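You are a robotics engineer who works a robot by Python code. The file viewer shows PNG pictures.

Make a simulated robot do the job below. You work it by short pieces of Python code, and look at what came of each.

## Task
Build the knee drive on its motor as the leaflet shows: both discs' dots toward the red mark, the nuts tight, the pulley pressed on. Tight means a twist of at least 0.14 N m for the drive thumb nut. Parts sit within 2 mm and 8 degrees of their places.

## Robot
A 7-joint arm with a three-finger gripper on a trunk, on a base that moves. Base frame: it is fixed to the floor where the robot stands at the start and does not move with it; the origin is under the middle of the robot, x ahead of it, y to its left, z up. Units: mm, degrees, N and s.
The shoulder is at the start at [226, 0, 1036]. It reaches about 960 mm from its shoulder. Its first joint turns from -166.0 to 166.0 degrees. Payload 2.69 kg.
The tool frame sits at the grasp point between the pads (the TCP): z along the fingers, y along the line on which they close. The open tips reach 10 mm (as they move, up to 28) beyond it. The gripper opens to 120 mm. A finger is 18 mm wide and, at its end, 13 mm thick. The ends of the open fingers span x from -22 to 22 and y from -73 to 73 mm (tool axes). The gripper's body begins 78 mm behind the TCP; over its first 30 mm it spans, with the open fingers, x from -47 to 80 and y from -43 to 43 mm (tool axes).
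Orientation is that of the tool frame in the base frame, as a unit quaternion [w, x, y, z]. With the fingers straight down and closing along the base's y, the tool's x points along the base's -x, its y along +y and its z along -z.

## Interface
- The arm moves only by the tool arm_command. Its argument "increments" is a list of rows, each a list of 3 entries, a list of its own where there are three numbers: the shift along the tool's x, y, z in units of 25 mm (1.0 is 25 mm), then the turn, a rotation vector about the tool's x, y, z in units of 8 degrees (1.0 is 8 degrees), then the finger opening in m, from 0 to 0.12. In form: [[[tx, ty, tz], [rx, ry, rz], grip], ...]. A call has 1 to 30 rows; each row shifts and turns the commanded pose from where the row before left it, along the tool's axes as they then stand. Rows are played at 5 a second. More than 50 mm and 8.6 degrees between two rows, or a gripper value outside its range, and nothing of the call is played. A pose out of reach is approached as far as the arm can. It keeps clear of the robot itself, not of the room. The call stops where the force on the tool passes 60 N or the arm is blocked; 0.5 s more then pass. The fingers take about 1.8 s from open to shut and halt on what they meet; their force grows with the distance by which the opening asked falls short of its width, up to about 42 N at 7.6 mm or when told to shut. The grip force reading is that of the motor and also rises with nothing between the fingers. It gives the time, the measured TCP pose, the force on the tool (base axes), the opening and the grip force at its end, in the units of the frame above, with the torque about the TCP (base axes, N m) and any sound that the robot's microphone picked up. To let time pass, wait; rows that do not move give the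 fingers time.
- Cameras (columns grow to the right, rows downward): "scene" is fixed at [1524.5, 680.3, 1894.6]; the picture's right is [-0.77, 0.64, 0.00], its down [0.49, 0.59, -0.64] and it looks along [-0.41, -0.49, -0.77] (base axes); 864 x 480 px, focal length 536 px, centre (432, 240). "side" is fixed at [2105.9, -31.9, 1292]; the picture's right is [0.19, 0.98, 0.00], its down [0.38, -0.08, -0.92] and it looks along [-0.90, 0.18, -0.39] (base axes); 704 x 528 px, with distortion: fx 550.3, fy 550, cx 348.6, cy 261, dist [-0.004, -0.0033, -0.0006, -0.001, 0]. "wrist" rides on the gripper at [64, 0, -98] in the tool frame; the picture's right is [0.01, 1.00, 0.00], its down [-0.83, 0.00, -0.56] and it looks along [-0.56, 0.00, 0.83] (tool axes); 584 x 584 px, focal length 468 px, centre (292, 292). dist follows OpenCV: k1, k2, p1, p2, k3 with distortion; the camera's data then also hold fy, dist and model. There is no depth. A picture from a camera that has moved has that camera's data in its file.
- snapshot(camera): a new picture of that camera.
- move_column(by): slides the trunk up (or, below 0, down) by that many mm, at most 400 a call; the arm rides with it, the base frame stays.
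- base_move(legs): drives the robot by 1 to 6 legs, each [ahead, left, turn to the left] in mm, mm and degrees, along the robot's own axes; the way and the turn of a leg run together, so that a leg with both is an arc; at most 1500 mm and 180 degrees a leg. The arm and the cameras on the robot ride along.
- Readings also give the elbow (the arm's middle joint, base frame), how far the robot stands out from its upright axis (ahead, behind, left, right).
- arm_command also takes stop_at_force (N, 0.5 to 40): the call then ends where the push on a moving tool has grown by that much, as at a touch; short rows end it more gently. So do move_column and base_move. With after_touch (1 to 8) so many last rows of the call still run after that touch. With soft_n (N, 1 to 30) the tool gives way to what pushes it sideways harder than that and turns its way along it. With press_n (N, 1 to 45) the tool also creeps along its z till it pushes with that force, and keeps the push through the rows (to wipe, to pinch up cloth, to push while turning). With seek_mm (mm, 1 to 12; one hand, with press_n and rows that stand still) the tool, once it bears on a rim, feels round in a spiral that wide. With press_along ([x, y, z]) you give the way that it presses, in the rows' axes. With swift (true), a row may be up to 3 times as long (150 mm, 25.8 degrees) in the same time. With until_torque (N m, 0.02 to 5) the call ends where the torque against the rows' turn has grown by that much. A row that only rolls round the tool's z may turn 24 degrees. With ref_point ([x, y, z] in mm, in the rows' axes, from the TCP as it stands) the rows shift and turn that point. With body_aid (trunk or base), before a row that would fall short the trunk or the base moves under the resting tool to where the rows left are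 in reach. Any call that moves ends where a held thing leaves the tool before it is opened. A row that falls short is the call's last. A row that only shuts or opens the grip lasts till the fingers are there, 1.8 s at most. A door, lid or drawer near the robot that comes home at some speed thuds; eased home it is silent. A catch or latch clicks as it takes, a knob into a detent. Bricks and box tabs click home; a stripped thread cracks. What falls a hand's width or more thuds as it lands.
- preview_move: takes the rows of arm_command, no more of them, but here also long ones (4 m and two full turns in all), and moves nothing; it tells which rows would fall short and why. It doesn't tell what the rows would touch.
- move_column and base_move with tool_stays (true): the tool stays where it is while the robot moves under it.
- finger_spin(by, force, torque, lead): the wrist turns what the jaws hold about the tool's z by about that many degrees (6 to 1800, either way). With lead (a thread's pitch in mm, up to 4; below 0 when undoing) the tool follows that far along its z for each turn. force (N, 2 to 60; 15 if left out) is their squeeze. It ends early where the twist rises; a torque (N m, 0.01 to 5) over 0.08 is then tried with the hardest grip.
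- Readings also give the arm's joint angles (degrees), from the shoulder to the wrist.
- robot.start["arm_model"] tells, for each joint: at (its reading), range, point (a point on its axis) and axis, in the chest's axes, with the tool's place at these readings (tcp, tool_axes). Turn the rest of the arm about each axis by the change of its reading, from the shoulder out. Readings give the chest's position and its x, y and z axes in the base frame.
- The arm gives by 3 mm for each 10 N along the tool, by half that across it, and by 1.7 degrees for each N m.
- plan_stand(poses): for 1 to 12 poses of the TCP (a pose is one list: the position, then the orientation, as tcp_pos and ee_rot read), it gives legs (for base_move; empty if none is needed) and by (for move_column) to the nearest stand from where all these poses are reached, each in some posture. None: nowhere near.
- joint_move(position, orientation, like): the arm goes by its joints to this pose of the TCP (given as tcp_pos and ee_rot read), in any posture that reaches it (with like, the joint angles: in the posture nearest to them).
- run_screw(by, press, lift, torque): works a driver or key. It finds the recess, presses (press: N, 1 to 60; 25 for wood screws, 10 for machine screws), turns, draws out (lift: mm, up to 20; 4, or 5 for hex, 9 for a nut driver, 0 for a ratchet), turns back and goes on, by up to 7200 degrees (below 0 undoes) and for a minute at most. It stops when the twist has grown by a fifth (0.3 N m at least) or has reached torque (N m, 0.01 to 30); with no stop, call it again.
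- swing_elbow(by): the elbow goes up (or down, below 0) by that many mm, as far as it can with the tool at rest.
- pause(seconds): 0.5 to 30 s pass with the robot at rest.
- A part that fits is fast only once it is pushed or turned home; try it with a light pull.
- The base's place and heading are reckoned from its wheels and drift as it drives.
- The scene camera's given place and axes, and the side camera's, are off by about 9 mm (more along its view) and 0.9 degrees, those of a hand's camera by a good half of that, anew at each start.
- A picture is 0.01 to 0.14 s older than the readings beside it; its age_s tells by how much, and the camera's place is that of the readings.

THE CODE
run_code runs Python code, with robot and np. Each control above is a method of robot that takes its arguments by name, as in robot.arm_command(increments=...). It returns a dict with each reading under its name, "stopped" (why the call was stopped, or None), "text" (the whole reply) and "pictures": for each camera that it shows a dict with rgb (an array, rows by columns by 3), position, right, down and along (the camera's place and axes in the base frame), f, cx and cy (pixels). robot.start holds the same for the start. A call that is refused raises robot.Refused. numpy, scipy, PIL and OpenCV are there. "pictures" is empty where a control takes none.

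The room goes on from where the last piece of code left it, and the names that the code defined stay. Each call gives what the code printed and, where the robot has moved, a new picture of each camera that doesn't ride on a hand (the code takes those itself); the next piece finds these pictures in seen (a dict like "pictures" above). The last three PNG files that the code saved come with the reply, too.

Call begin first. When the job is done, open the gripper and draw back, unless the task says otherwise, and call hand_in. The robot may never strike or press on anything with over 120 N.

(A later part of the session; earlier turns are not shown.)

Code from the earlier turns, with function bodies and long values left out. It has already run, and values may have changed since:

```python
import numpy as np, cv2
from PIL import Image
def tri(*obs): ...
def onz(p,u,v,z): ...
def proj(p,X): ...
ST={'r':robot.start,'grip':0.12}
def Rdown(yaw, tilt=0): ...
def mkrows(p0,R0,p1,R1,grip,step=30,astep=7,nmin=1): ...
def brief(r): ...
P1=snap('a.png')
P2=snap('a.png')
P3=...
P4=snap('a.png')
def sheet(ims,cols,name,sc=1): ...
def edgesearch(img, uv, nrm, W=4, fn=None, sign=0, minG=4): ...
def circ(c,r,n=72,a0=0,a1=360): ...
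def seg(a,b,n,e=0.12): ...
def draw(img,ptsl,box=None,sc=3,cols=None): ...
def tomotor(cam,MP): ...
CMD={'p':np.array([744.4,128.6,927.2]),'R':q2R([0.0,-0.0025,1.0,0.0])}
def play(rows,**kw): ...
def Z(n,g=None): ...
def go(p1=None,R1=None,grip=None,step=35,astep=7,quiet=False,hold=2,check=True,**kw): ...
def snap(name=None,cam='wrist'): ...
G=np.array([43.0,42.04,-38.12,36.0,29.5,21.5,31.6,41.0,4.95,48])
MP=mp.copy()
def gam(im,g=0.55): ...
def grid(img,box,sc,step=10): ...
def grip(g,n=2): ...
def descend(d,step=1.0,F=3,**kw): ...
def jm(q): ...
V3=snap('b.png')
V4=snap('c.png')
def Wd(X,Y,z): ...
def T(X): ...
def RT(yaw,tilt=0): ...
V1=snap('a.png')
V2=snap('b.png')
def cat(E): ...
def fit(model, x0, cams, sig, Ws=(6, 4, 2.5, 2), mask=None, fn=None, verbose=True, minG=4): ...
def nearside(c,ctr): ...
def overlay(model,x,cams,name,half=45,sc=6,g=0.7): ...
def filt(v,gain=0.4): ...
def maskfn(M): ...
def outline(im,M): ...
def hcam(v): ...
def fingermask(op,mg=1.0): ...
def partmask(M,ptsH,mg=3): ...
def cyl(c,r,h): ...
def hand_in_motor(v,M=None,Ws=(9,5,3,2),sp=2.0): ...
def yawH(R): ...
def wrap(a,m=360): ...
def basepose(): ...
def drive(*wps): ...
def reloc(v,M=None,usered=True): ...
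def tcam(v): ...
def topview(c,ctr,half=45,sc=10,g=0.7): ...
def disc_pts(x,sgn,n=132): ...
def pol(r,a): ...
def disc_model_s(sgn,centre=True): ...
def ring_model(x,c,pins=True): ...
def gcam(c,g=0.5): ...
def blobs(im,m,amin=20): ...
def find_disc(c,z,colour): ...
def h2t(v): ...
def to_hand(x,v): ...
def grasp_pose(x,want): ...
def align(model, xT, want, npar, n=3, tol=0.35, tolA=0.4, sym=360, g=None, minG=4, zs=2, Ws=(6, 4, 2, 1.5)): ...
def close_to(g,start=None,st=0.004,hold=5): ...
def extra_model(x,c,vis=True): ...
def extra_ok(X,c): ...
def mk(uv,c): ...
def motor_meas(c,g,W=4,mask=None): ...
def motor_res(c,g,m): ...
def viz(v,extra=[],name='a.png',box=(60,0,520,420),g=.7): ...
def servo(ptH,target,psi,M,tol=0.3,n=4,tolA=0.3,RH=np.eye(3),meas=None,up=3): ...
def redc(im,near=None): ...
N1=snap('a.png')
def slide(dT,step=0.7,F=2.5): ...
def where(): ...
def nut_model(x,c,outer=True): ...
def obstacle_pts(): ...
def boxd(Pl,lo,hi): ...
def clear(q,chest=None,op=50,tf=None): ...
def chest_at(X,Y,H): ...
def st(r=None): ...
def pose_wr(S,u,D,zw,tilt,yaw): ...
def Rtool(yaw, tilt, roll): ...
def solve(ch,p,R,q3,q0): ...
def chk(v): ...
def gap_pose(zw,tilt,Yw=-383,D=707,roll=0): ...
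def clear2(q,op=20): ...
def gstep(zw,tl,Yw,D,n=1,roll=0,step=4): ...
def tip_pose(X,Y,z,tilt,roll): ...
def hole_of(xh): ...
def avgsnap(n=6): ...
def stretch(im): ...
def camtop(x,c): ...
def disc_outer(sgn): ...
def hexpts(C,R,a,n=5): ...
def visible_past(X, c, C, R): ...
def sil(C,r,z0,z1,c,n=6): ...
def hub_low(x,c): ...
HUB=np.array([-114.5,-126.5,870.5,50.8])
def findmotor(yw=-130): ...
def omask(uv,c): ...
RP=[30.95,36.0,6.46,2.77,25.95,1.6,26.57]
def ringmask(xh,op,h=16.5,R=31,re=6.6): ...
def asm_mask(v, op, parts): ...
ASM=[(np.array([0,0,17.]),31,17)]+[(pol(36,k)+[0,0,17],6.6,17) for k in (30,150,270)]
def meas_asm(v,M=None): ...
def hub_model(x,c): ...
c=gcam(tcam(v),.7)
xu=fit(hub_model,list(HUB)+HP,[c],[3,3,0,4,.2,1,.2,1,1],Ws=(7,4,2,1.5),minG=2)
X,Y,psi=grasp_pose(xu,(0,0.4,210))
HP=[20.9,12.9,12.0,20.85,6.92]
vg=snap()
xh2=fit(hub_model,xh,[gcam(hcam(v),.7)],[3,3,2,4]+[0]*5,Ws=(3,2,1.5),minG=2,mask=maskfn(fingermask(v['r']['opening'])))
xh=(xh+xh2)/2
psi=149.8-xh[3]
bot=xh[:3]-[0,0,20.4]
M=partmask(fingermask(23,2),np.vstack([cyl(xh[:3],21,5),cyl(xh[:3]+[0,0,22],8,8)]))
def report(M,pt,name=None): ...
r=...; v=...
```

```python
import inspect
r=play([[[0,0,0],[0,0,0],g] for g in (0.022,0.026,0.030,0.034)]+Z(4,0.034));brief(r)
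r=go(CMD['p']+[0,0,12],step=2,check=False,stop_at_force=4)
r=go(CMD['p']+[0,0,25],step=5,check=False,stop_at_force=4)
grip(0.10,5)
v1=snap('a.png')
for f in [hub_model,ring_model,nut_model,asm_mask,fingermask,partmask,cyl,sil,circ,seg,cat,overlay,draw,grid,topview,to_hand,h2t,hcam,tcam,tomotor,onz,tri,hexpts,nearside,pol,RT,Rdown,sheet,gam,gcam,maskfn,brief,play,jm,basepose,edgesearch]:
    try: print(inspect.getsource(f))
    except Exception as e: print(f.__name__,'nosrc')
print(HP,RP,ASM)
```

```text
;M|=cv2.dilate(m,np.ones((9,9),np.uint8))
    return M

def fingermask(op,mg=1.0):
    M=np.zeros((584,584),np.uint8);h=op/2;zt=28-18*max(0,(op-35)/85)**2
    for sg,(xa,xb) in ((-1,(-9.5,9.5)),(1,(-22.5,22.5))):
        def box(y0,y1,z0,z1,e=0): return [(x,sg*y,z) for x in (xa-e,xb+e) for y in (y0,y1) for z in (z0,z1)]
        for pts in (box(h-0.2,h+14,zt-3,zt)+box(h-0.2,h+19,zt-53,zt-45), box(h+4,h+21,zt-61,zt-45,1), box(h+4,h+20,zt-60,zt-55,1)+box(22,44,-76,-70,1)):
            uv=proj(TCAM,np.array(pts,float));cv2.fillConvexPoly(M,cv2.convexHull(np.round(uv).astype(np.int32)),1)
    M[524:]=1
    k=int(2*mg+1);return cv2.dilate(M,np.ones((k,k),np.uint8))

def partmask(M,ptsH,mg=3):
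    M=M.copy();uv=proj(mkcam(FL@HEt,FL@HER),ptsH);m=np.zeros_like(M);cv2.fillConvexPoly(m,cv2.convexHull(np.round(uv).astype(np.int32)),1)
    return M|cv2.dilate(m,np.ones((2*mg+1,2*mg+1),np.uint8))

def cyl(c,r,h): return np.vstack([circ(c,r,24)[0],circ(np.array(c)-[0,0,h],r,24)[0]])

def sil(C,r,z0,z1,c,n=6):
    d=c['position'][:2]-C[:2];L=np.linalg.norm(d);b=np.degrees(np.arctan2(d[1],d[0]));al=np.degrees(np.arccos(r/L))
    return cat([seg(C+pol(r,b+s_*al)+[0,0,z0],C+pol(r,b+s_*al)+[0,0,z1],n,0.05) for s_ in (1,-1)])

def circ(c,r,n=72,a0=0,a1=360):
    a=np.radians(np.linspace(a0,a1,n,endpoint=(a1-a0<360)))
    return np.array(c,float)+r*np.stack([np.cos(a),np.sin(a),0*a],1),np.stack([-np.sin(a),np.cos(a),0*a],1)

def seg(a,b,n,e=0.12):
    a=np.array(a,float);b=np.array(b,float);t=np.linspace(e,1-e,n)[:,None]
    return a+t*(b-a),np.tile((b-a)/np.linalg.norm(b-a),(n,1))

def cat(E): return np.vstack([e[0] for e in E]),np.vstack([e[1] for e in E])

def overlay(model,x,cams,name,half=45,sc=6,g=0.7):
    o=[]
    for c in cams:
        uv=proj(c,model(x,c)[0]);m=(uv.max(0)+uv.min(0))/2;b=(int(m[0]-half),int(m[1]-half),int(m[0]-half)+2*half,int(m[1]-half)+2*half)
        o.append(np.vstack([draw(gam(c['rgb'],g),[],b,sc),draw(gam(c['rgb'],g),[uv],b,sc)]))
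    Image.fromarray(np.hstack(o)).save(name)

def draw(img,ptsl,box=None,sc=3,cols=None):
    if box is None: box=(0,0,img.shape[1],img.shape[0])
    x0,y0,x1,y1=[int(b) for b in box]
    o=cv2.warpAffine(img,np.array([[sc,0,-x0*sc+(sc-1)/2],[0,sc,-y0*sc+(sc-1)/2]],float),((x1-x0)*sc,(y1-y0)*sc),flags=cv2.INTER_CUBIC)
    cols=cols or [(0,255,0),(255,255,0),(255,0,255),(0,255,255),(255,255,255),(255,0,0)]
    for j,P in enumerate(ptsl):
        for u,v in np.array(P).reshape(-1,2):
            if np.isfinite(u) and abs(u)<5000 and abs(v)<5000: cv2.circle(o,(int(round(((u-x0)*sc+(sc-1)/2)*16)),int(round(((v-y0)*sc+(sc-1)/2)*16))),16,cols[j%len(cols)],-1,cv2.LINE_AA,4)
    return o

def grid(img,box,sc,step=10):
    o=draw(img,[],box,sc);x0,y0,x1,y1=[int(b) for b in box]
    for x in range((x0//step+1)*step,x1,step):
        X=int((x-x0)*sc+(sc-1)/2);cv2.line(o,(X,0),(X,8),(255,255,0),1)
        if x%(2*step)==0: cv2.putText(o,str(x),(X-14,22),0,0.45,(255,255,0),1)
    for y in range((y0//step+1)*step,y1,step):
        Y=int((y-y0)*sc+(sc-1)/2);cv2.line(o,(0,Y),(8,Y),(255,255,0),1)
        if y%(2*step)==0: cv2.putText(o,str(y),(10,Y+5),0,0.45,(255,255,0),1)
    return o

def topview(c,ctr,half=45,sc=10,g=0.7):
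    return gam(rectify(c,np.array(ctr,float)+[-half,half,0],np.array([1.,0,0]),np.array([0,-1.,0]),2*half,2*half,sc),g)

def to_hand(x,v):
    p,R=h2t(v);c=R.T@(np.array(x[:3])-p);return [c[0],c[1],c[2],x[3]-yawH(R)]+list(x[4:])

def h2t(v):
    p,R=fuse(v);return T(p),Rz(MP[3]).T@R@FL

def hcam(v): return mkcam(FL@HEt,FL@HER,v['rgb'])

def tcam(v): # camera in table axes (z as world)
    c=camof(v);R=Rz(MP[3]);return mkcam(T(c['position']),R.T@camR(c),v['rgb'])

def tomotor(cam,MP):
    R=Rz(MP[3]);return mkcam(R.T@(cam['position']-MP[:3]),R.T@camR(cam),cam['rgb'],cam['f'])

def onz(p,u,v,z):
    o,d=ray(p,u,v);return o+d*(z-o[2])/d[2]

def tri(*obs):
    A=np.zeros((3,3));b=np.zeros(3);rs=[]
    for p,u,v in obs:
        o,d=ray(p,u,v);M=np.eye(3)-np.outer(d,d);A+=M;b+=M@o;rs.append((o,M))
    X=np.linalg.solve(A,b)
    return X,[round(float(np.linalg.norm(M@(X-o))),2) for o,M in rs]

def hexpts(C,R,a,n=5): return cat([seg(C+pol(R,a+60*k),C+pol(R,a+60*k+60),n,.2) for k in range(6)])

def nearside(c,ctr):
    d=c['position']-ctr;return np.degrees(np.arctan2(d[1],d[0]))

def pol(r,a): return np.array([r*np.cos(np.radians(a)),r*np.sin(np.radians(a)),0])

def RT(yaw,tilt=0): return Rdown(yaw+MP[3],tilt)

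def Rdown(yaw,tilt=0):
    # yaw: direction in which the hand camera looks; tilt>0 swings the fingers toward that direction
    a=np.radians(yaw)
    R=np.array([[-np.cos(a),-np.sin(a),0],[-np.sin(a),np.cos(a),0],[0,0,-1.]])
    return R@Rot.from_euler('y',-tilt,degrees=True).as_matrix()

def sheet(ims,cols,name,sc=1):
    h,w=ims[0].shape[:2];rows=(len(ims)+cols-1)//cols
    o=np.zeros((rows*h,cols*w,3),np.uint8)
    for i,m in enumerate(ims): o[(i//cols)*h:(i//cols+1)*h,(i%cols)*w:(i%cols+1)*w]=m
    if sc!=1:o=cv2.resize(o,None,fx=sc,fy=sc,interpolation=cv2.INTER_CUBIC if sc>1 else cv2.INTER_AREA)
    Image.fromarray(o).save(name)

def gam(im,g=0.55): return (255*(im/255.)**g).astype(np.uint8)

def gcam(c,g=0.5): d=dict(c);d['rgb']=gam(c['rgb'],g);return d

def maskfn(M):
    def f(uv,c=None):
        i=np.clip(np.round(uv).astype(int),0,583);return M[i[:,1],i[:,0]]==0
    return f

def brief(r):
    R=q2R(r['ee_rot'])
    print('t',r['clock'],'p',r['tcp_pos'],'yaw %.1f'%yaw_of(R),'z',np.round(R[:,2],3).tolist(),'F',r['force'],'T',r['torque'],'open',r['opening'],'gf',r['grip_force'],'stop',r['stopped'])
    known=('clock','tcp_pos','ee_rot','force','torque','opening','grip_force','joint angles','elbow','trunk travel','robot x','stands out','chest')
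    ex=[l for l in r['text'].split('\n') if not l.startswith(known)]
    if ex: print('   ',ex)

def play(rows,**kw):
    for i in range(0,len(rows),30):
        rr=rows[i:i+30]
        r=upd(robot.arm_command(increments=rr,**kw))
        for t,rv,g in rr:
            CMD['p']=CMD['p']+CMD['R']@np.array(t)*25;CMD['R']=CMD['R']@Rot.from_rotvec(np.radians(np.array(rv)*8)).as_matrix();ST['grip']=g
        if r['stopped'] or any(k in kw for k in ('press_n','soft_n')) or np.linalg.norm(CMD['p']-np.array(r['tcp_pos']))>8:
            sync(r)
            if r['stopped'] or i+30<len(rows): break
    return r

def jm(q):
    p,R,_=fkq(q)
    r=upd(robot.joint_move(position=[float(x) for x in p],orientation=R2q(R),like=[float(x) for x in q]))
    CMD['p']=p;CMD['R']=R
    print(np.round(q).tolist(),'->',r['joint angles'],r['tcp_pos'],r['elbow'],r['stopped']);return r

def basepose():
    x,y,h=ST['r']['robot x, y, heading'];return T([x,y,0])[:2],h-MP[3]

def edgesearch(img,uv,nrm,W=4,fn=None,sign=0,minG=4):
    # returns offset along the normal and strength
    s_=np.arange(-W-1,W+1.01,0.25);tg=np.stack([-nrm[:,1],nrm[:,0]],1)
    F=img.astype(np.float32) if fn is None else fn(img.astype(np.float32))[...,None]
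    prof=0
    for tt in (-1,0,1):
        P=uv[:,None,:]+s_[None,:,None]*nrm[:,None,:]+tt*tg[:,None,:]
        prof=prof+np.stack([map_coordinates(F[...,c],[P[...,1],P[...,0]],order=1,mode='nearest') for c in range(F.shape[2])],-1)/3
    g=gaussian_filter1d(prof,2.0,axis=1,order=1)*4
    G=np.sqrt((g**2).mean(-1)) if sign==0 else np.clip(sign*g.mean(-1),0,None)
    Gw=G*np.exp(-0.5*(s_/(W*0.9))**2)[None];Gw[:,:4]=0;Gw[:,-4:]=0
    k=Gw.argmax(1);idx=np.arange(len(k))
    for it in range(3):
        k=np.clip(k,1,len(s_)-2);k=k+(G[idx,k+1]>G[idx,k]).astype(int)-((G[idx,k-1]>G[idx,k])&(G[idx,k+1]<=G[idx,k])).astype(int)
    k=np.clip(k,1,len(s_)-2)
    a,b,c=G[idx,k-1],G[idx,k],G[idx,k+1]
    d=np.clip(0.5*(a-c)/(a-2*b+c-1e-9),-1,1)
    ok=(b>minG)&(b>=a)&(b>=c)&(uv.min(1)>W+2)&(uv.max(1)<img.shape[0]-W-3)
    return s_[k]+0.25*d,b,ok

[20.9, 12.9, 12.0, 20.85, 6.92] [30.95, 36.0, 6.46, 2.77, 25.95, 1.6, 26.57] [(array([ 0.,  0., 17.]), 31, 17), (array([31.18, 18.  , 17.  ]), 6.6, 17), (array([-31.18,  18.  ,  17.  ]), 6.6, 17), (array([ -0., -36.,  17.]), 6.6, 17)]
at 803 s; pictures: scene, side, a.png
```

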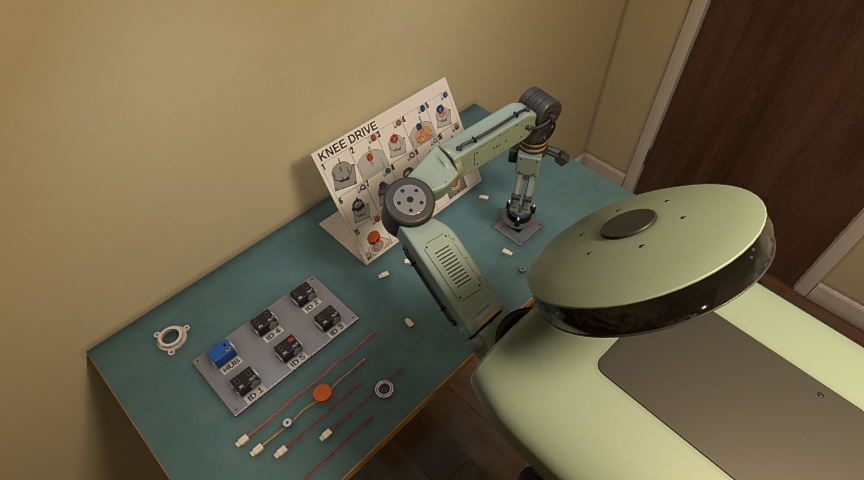

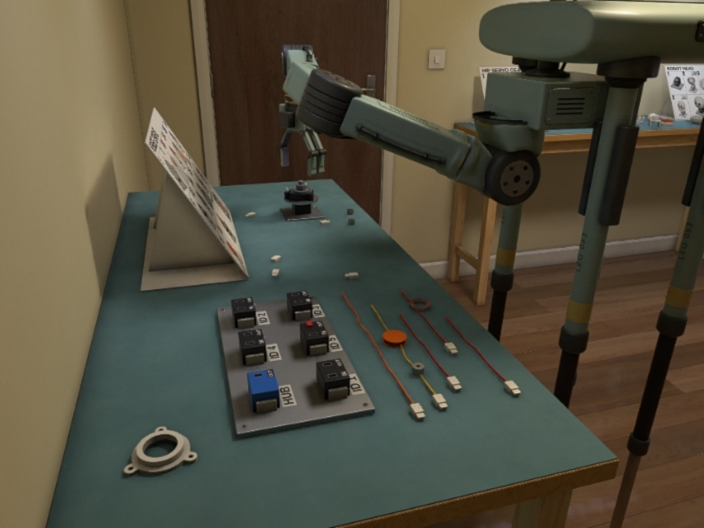

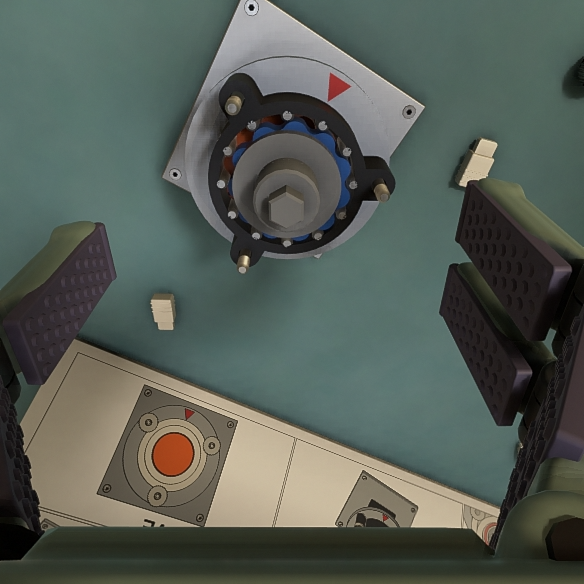

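```python
print(G,ST.get('studs'))
vs=[v1]
for yw in (-150,-240):
    go(Wd(0,0,985),RT(yw),quiet=True);vs.append(avgsnap(3))
cs=[]
for v in vs:
    p,R,x,q=meas_asm(v,fingermask(v['r']['opening'],2));print(p,yawH(R),q);cs.append(v['c'])
```

```text
[ 43.    42.04 -38.12  36.    30.    21.8   31.6   41.     4.95  48.  ] True
[-1.11 -0.54 89.32] -60.076085158469105 (99, 103, 'AC')
[ 1.3   0.84 91.57] -150.113396732315 (93, 99, 'BCD')
[ 0.48 -0.37 91.34] 120.14104948511057 (97, 99, 'AD')
at 810 s; pictures: scene, side
```

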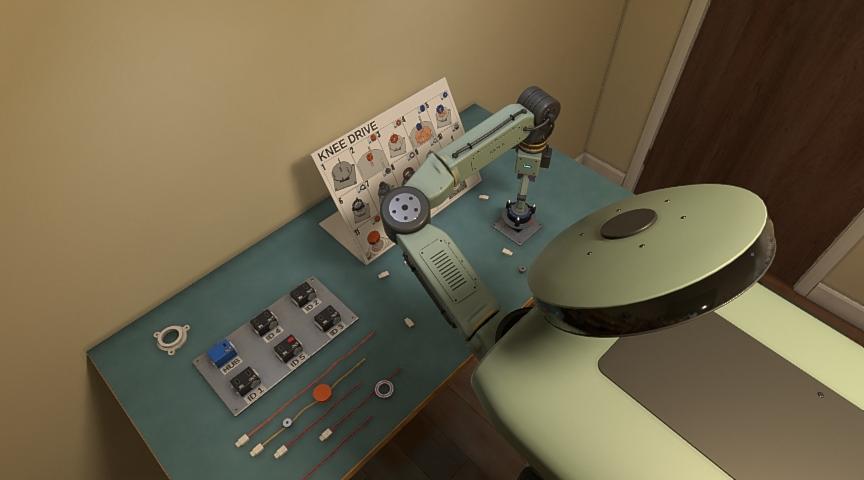

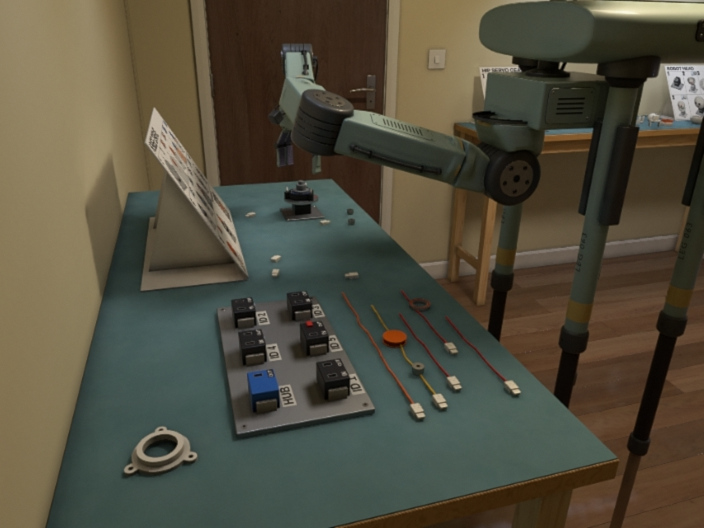

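```python
xh=fit(hub_model,[0,0,22,0]+HP,[gcam(c,0.7) for c in cs],[2,2,2,5,0,0,0,0,0],minG=3)
xh2=fit(hub_model,xh,[gcam(c,0.7) for c in cs],[2,2,2,5,.5,1,.5,1,.3],minG=3,Ws=(2,1.5))
overlay(hub_model,xh2,cs,'a.png',half=80,sc=4)
xr=fit(ring_model,[0,0,17,30]+RP,[gcam(c,0.5) for c in cs],[2,2,2,5]+[0]*7,minG=3)
```

```text
fit [ 0.12 -0.15 20.7  10.26 20.9  12.9  12.   20.85  6.92] inl 273 / 343 of 348 med 0.40 px
fit [ 0.13 -0.18 21.05 29.61 21.03 13.16 12.17 20.44  6.97] inl 327 / 341 of 348 med 0.17 px
fit [ 0.1   0.06 16.92 29.75 30.95 36.    6.46  2.77 25.95  1.6  26.57] inl 672 / 781 of 810 med 0.18 px
at 810 s; pictures: a.png
```

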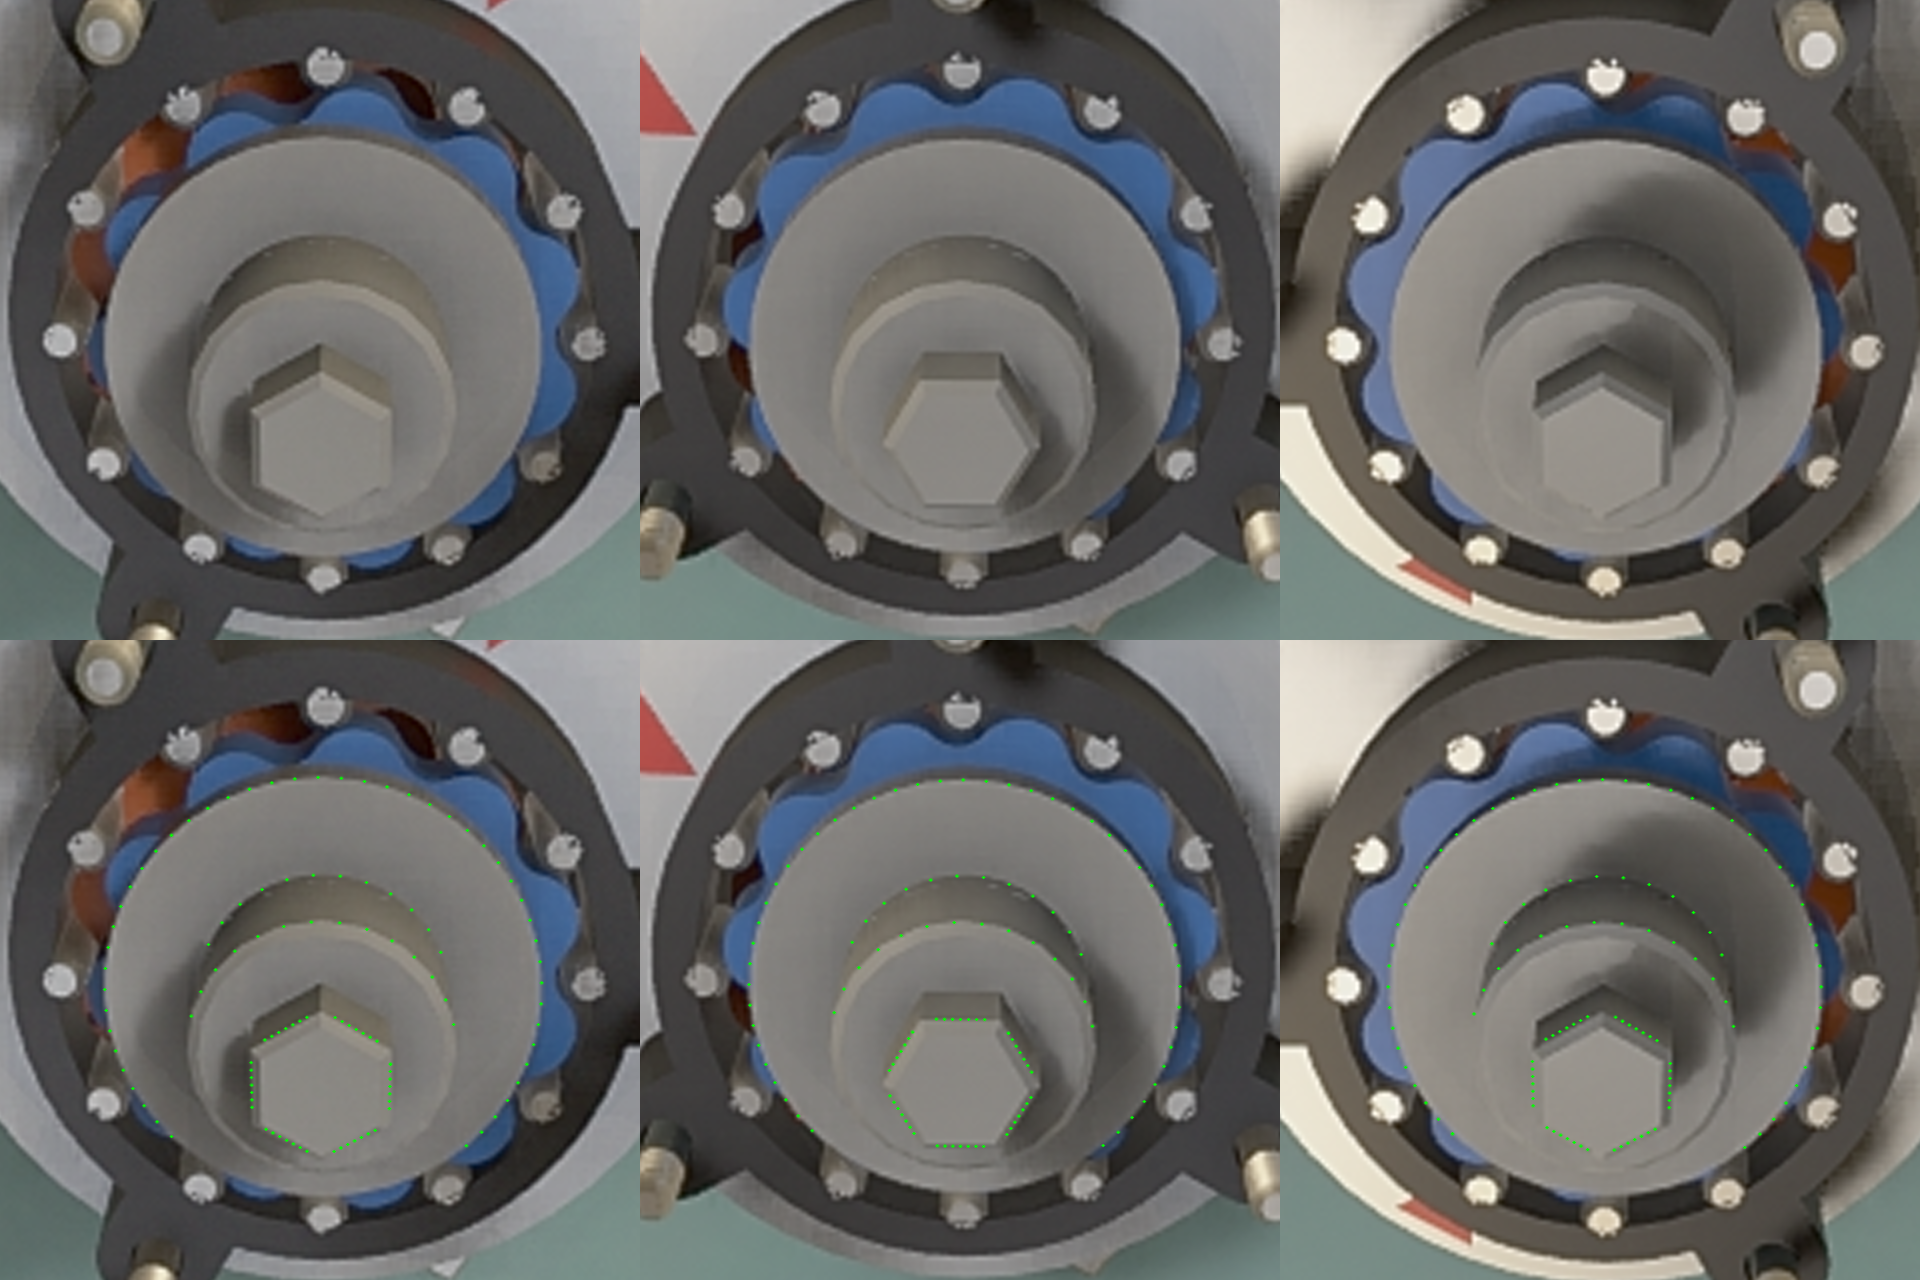

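```python
sheet([x['rgb'].astype(np.uint8) for x in (P1,P2,P3,P4,V1,V2,V3,V4,N1) if x['rgb'].shape[0]==584],3,'a.png')
```

```text
at 810 s; pictures: a.png
```

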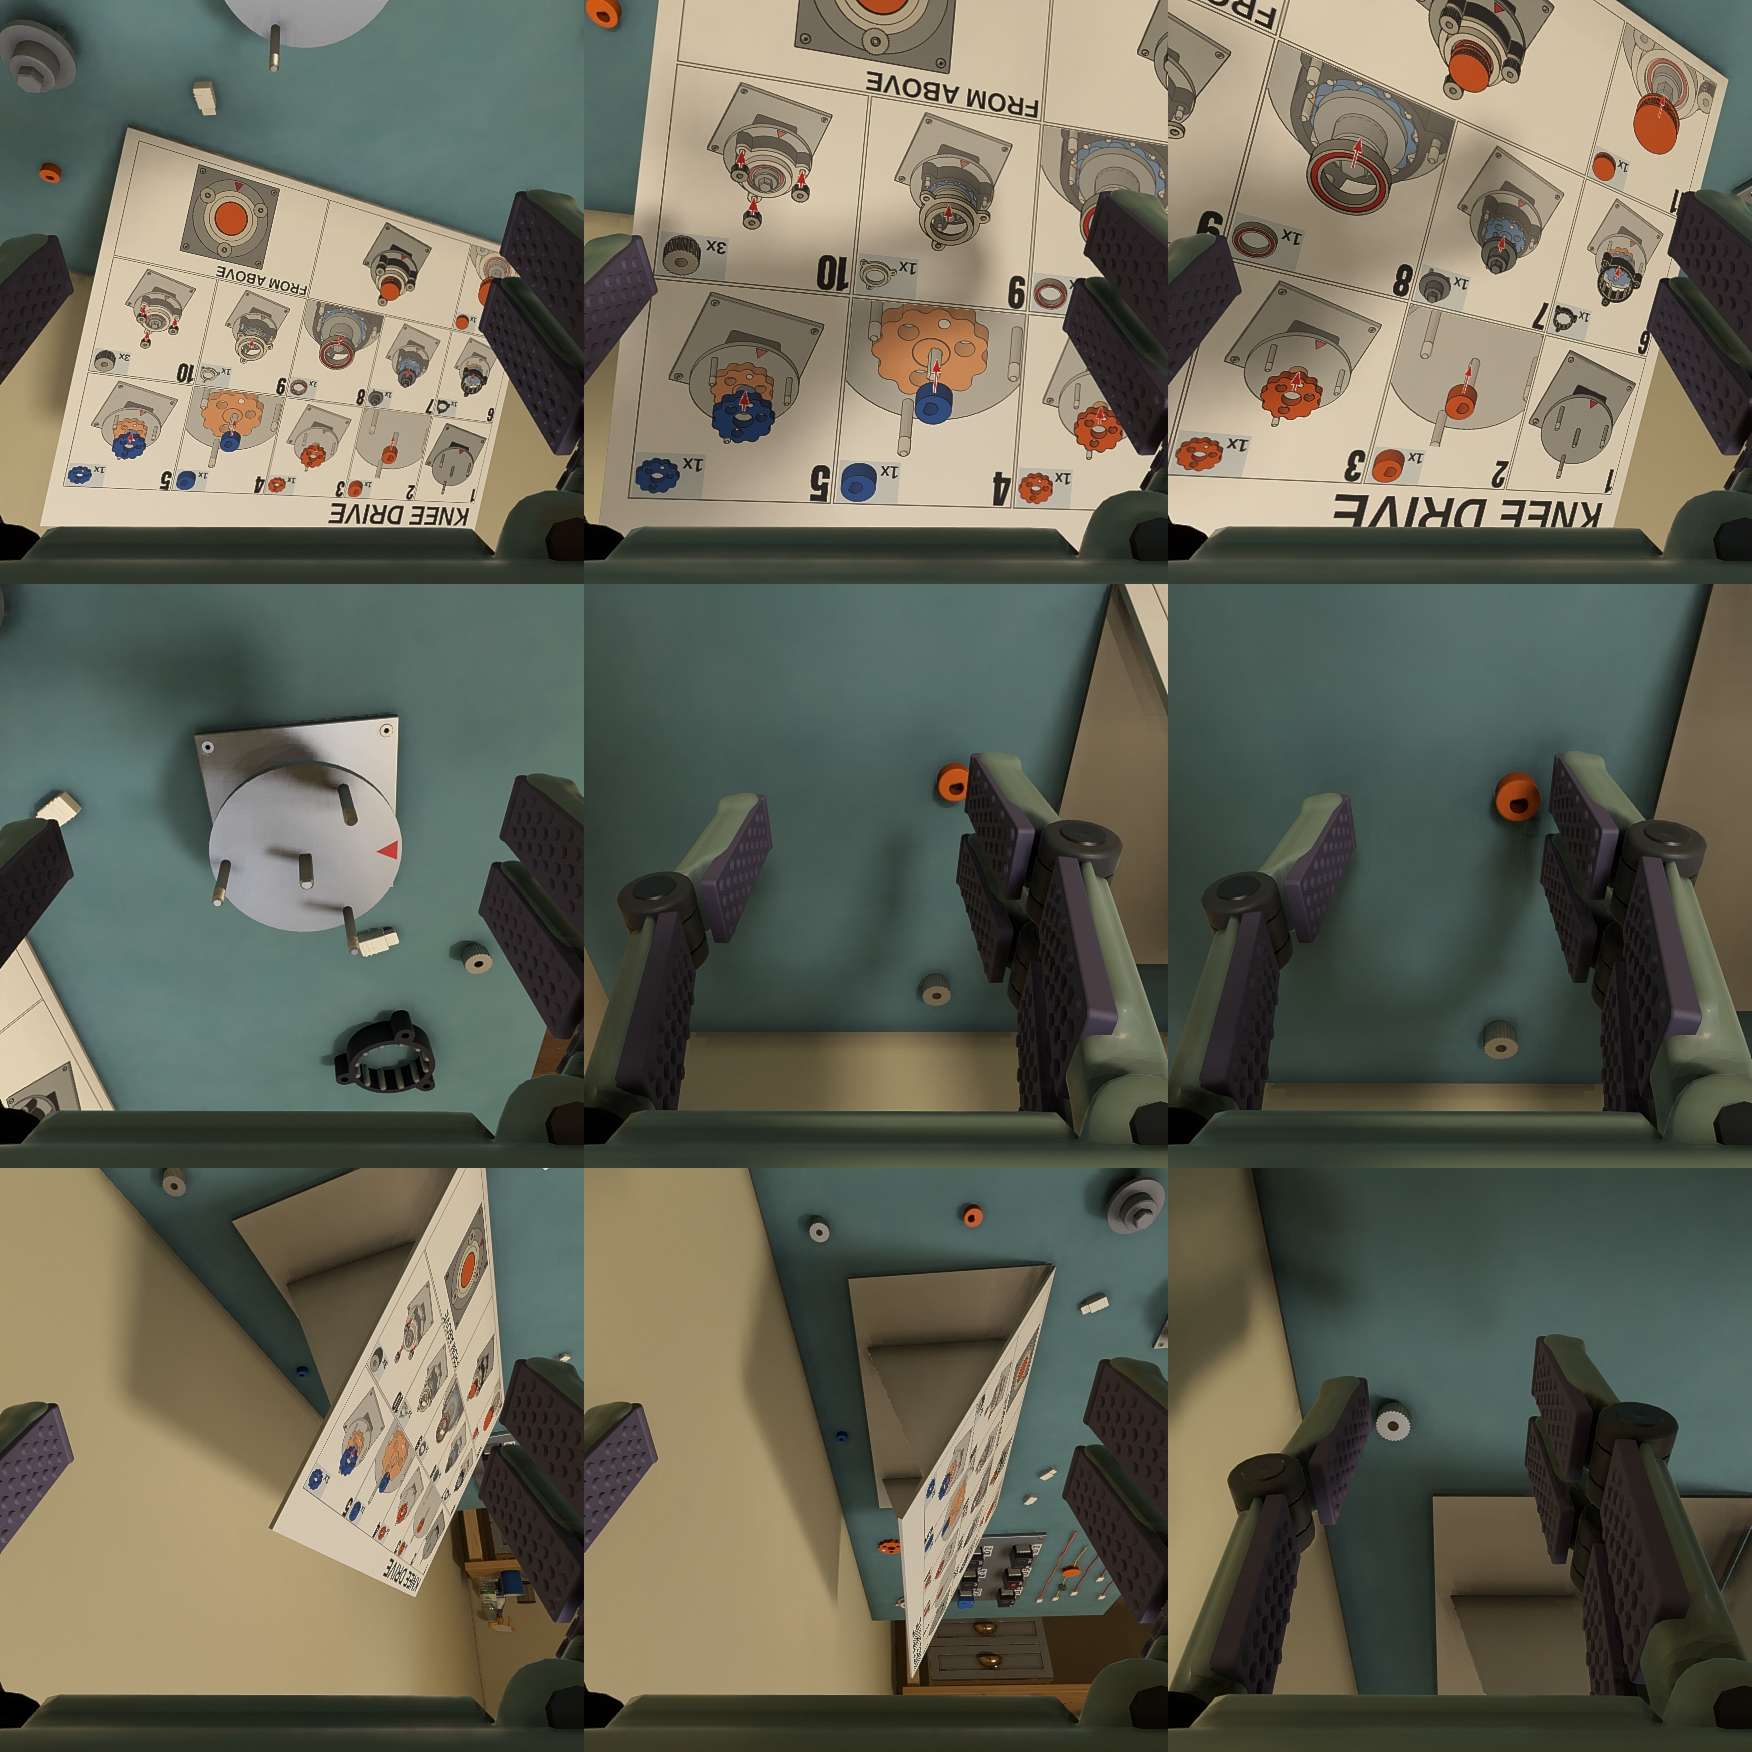

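```python
def crop(im,b,sc): return np.rot90(draw(im.astype(np.uint8),[],b,sc),2)
a=crop(P2['rgb'],(60,60,460,300),4);b=crop(P3['rgb'],(40,0,560,280),3)
Image.fromarray(a).save('a.png');Image.fromarray(b).save('b.png')
```

```text
at 810 s; pictures: a.png, b.png
```

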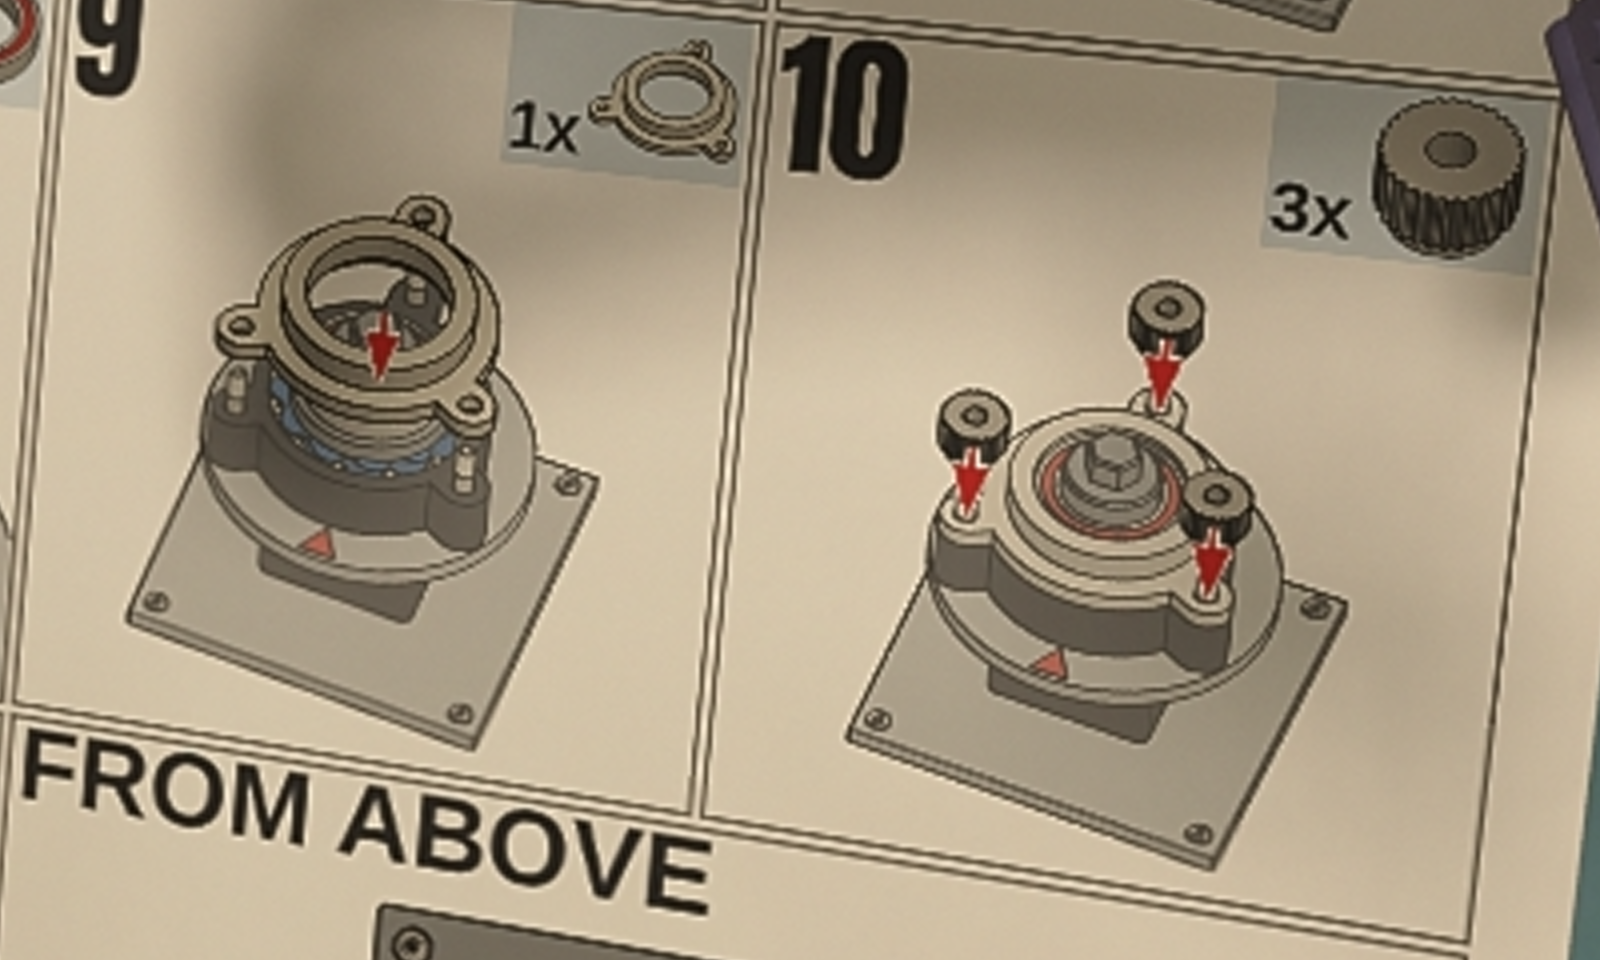

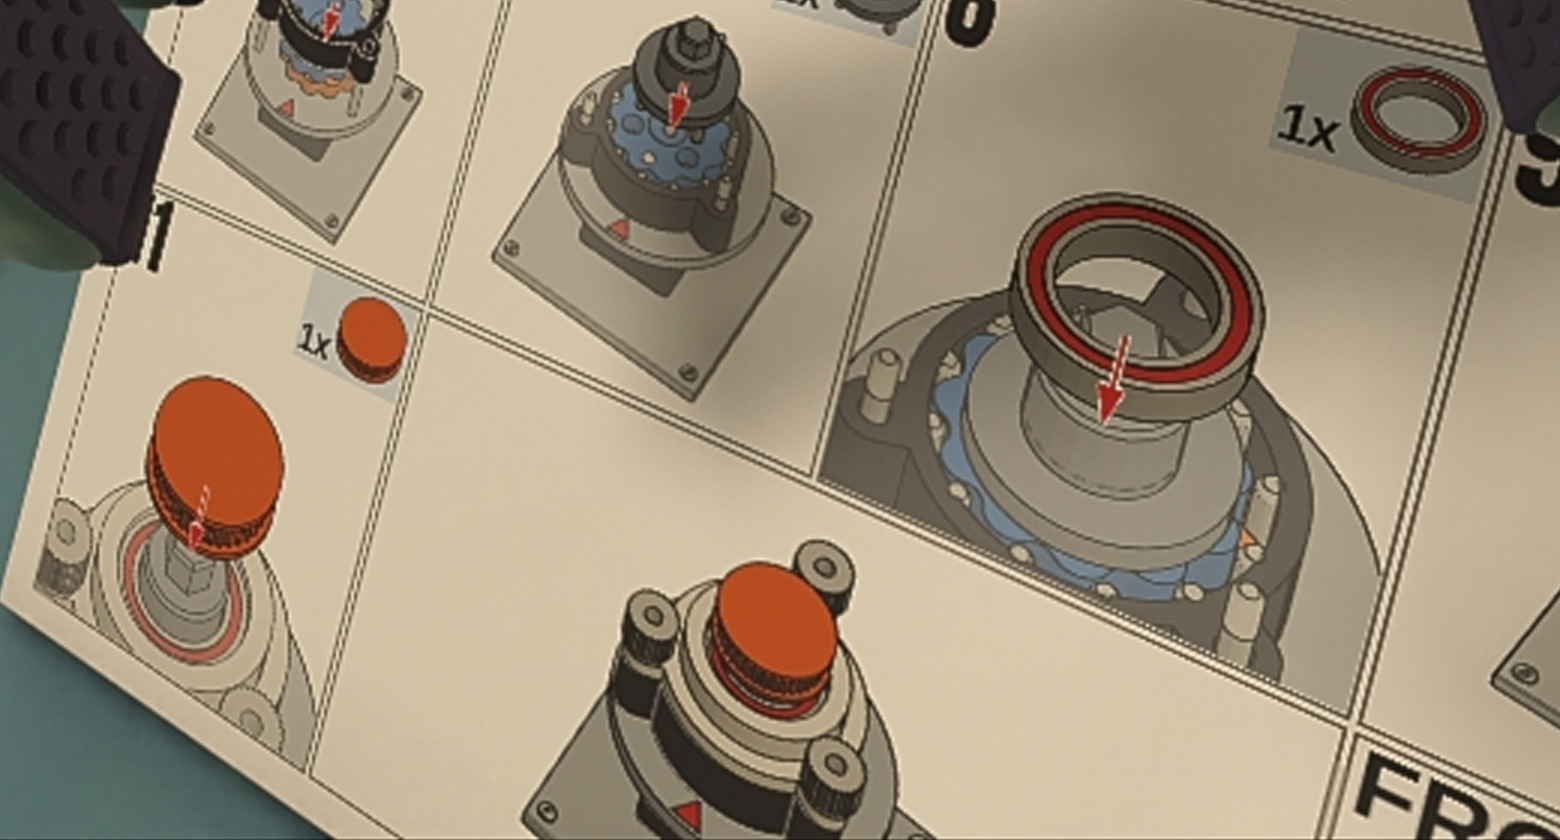

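```python
ASM.append((np.array([0,0,21.]),21,5));ASM.append((np.array([0,0,35.]),12,14));ASM.append((np.array([0,0,43.]),7,8))
def pv(p,R,p0=None,R0=None):
    p0=CMD['p'] if p0 is None else p0
    rr=robot.preview_move(increments=mkrows(CMD['p'],CMD['R'],p,R,ST['grip'],max(35,np.linalg.norm(np.array(p)-CMD['p'])/25),8));return rr['text'][:400]
for yw in (-240,-180,-120,-90):
    print(yw,pv(Wd(537,85,990),RT(yw)));print(yw,pv(Wd(537,85,880),RT(yw)))
```

```text
-240 every row is in reach
-240 would fall short: row 13, 15 (row 13: joint 4 at its end (1 is at the shoulder); short by 35.0 mm and 0.0 degrees; another posture of the arm reaches the last pose; with body_aid the robot looks for a place from which the rows are in reach)
-180 every row is in reach
-180 would fall short: row 12, 13 (row 12: joint 4 at its end (1 is at the shoulder); short by 9.0 mm and 1.0 degrees; another posture of the arm reaches the last pose; with body_aid the robot looks for a place from which the rows are in reach)
-120 every row is in reach
-120 would fall short: row 12, 13 (row 12: joint 4 at its end (1 is at the shoulder); short by 9.0 mm and 2.0 degrees; another posture of the arm reaches the last pose; with body_aid the robot looks for a place from which the rows are in reach)
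-90 every row is in reach
-90 would fall short: row 15 (row 15: joint 4 at its end (1 is at the shoulder); short by 20.0 mm and 5.0 degrees; another posture of the arm reaches the last pose; with body_aid the robot looks for a place from which the rows are in reach)
at 810 s; pictures: scene, side
```

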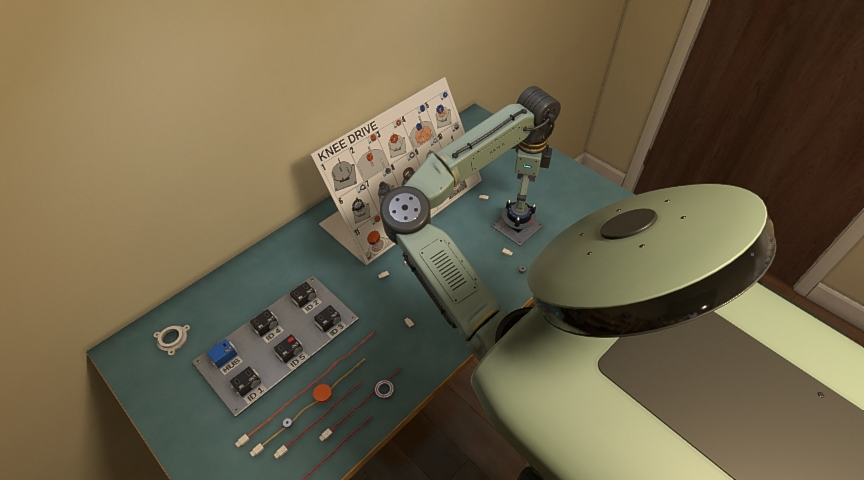

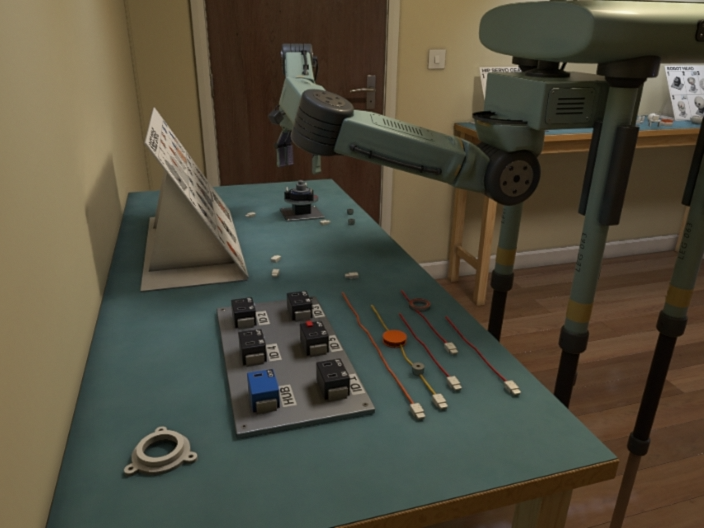

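```python
go(Wd(0,0,1010),RT(-170),quiet=True)
drive((400,625,-91.7))
def findmotor(yw=-130):
    if ST['grip']<0.1: grip(0.11,6)
    go(Wd(15,15,1000),RT(yw),quiet=True);v=snap();filt(v,0.7);reloc(v,fingermask(v['r']['opening'],2))
    go(Wd(0,0,985),RT(yw+25),quiet=True);v=snap();filt(v,0.5);reloc(v,asm_mask(v,v['r']['opening'],ASM));print(basepose());return v
v=findmotor();p,R,x,q=meas_asm(v);print(p,q);viz(v)
```

```text
[[-84.0, -2.0, 0.0]]
t 813.6 p [744.8, 214.9, 1010.2] yaw -167.0 z [-0.002, 0.002, -1.0] F [-0.1, 0.4, 0.0] T [-0.02, -0.01, -0.02] open 99.8 gf 0.0 stop None
base (array([397.8 , 626.73]), np.float64(-91.4589652422812))
MP [748.43 131.55 894.18   2.81] z seen 893.00 (163, 169, 'BCD') [ 0.    0.    1.17 -0.02  0.02 -0.01]
MP [748.91 132.2  894.18   2.84] z seen 893.20 (92, 105, 'BC') [ 0.03  0.06  0.98 -0.04 -0.03  0.01]
(array([398.24, 625.45]), np.float64(-91.53706150758777))
[ 0.3  -0.32 91.45] (95, 109, 'BC')
at 817 s; pictures: scene, side, a.png
```

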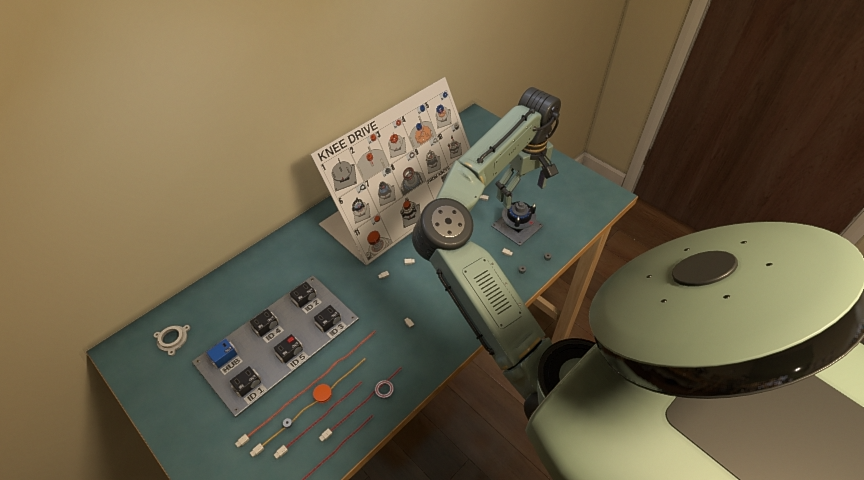

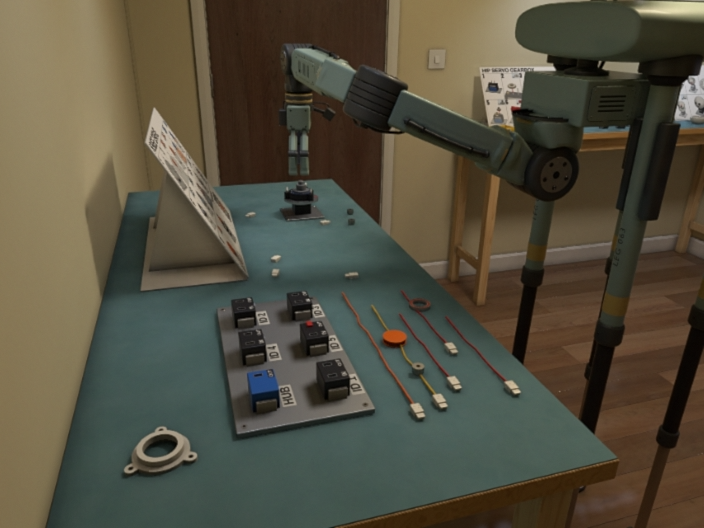

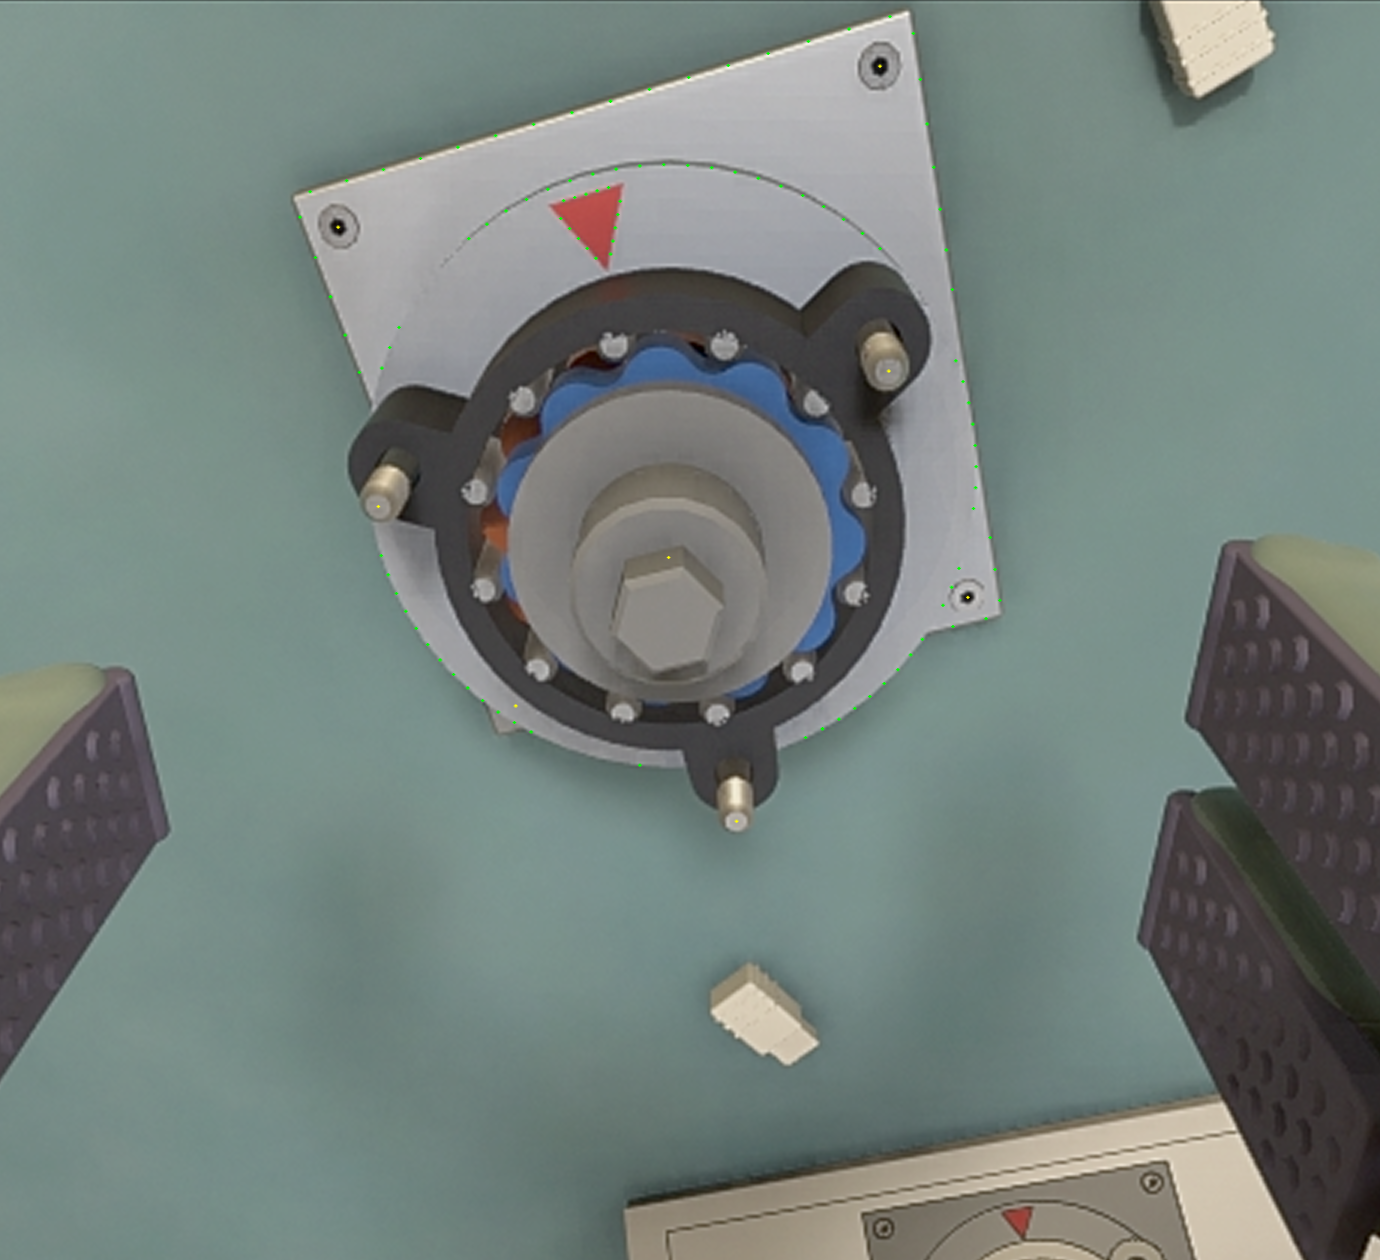

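```python
go(Wd(250,60,1010),RT(-100),quiet=True)
BEV=[]
go(Wd(537,85,960),RT(-90),quiet=True)
for yw in (-90,0,-180):
    if yw==-180: go(None,RT(-90),quiet=True)
    try:
        go(Wd(537,85,935),RT(yw),quiet=True);v=avgsnap(3);filt(v,.3);BEV.append(v)
    except RuntimeError as e: print(yw,e)
sheet([x['rgb'].astype(np.uint8) for x in BEV],3,'a.png');print(ST['r']['joint angles'])
```

```text
[-93.0, 98.7, 70.8, 130.1, -109.6, -98.5, 48.3]
at 832 s; pictures: scene, side, a.png
```

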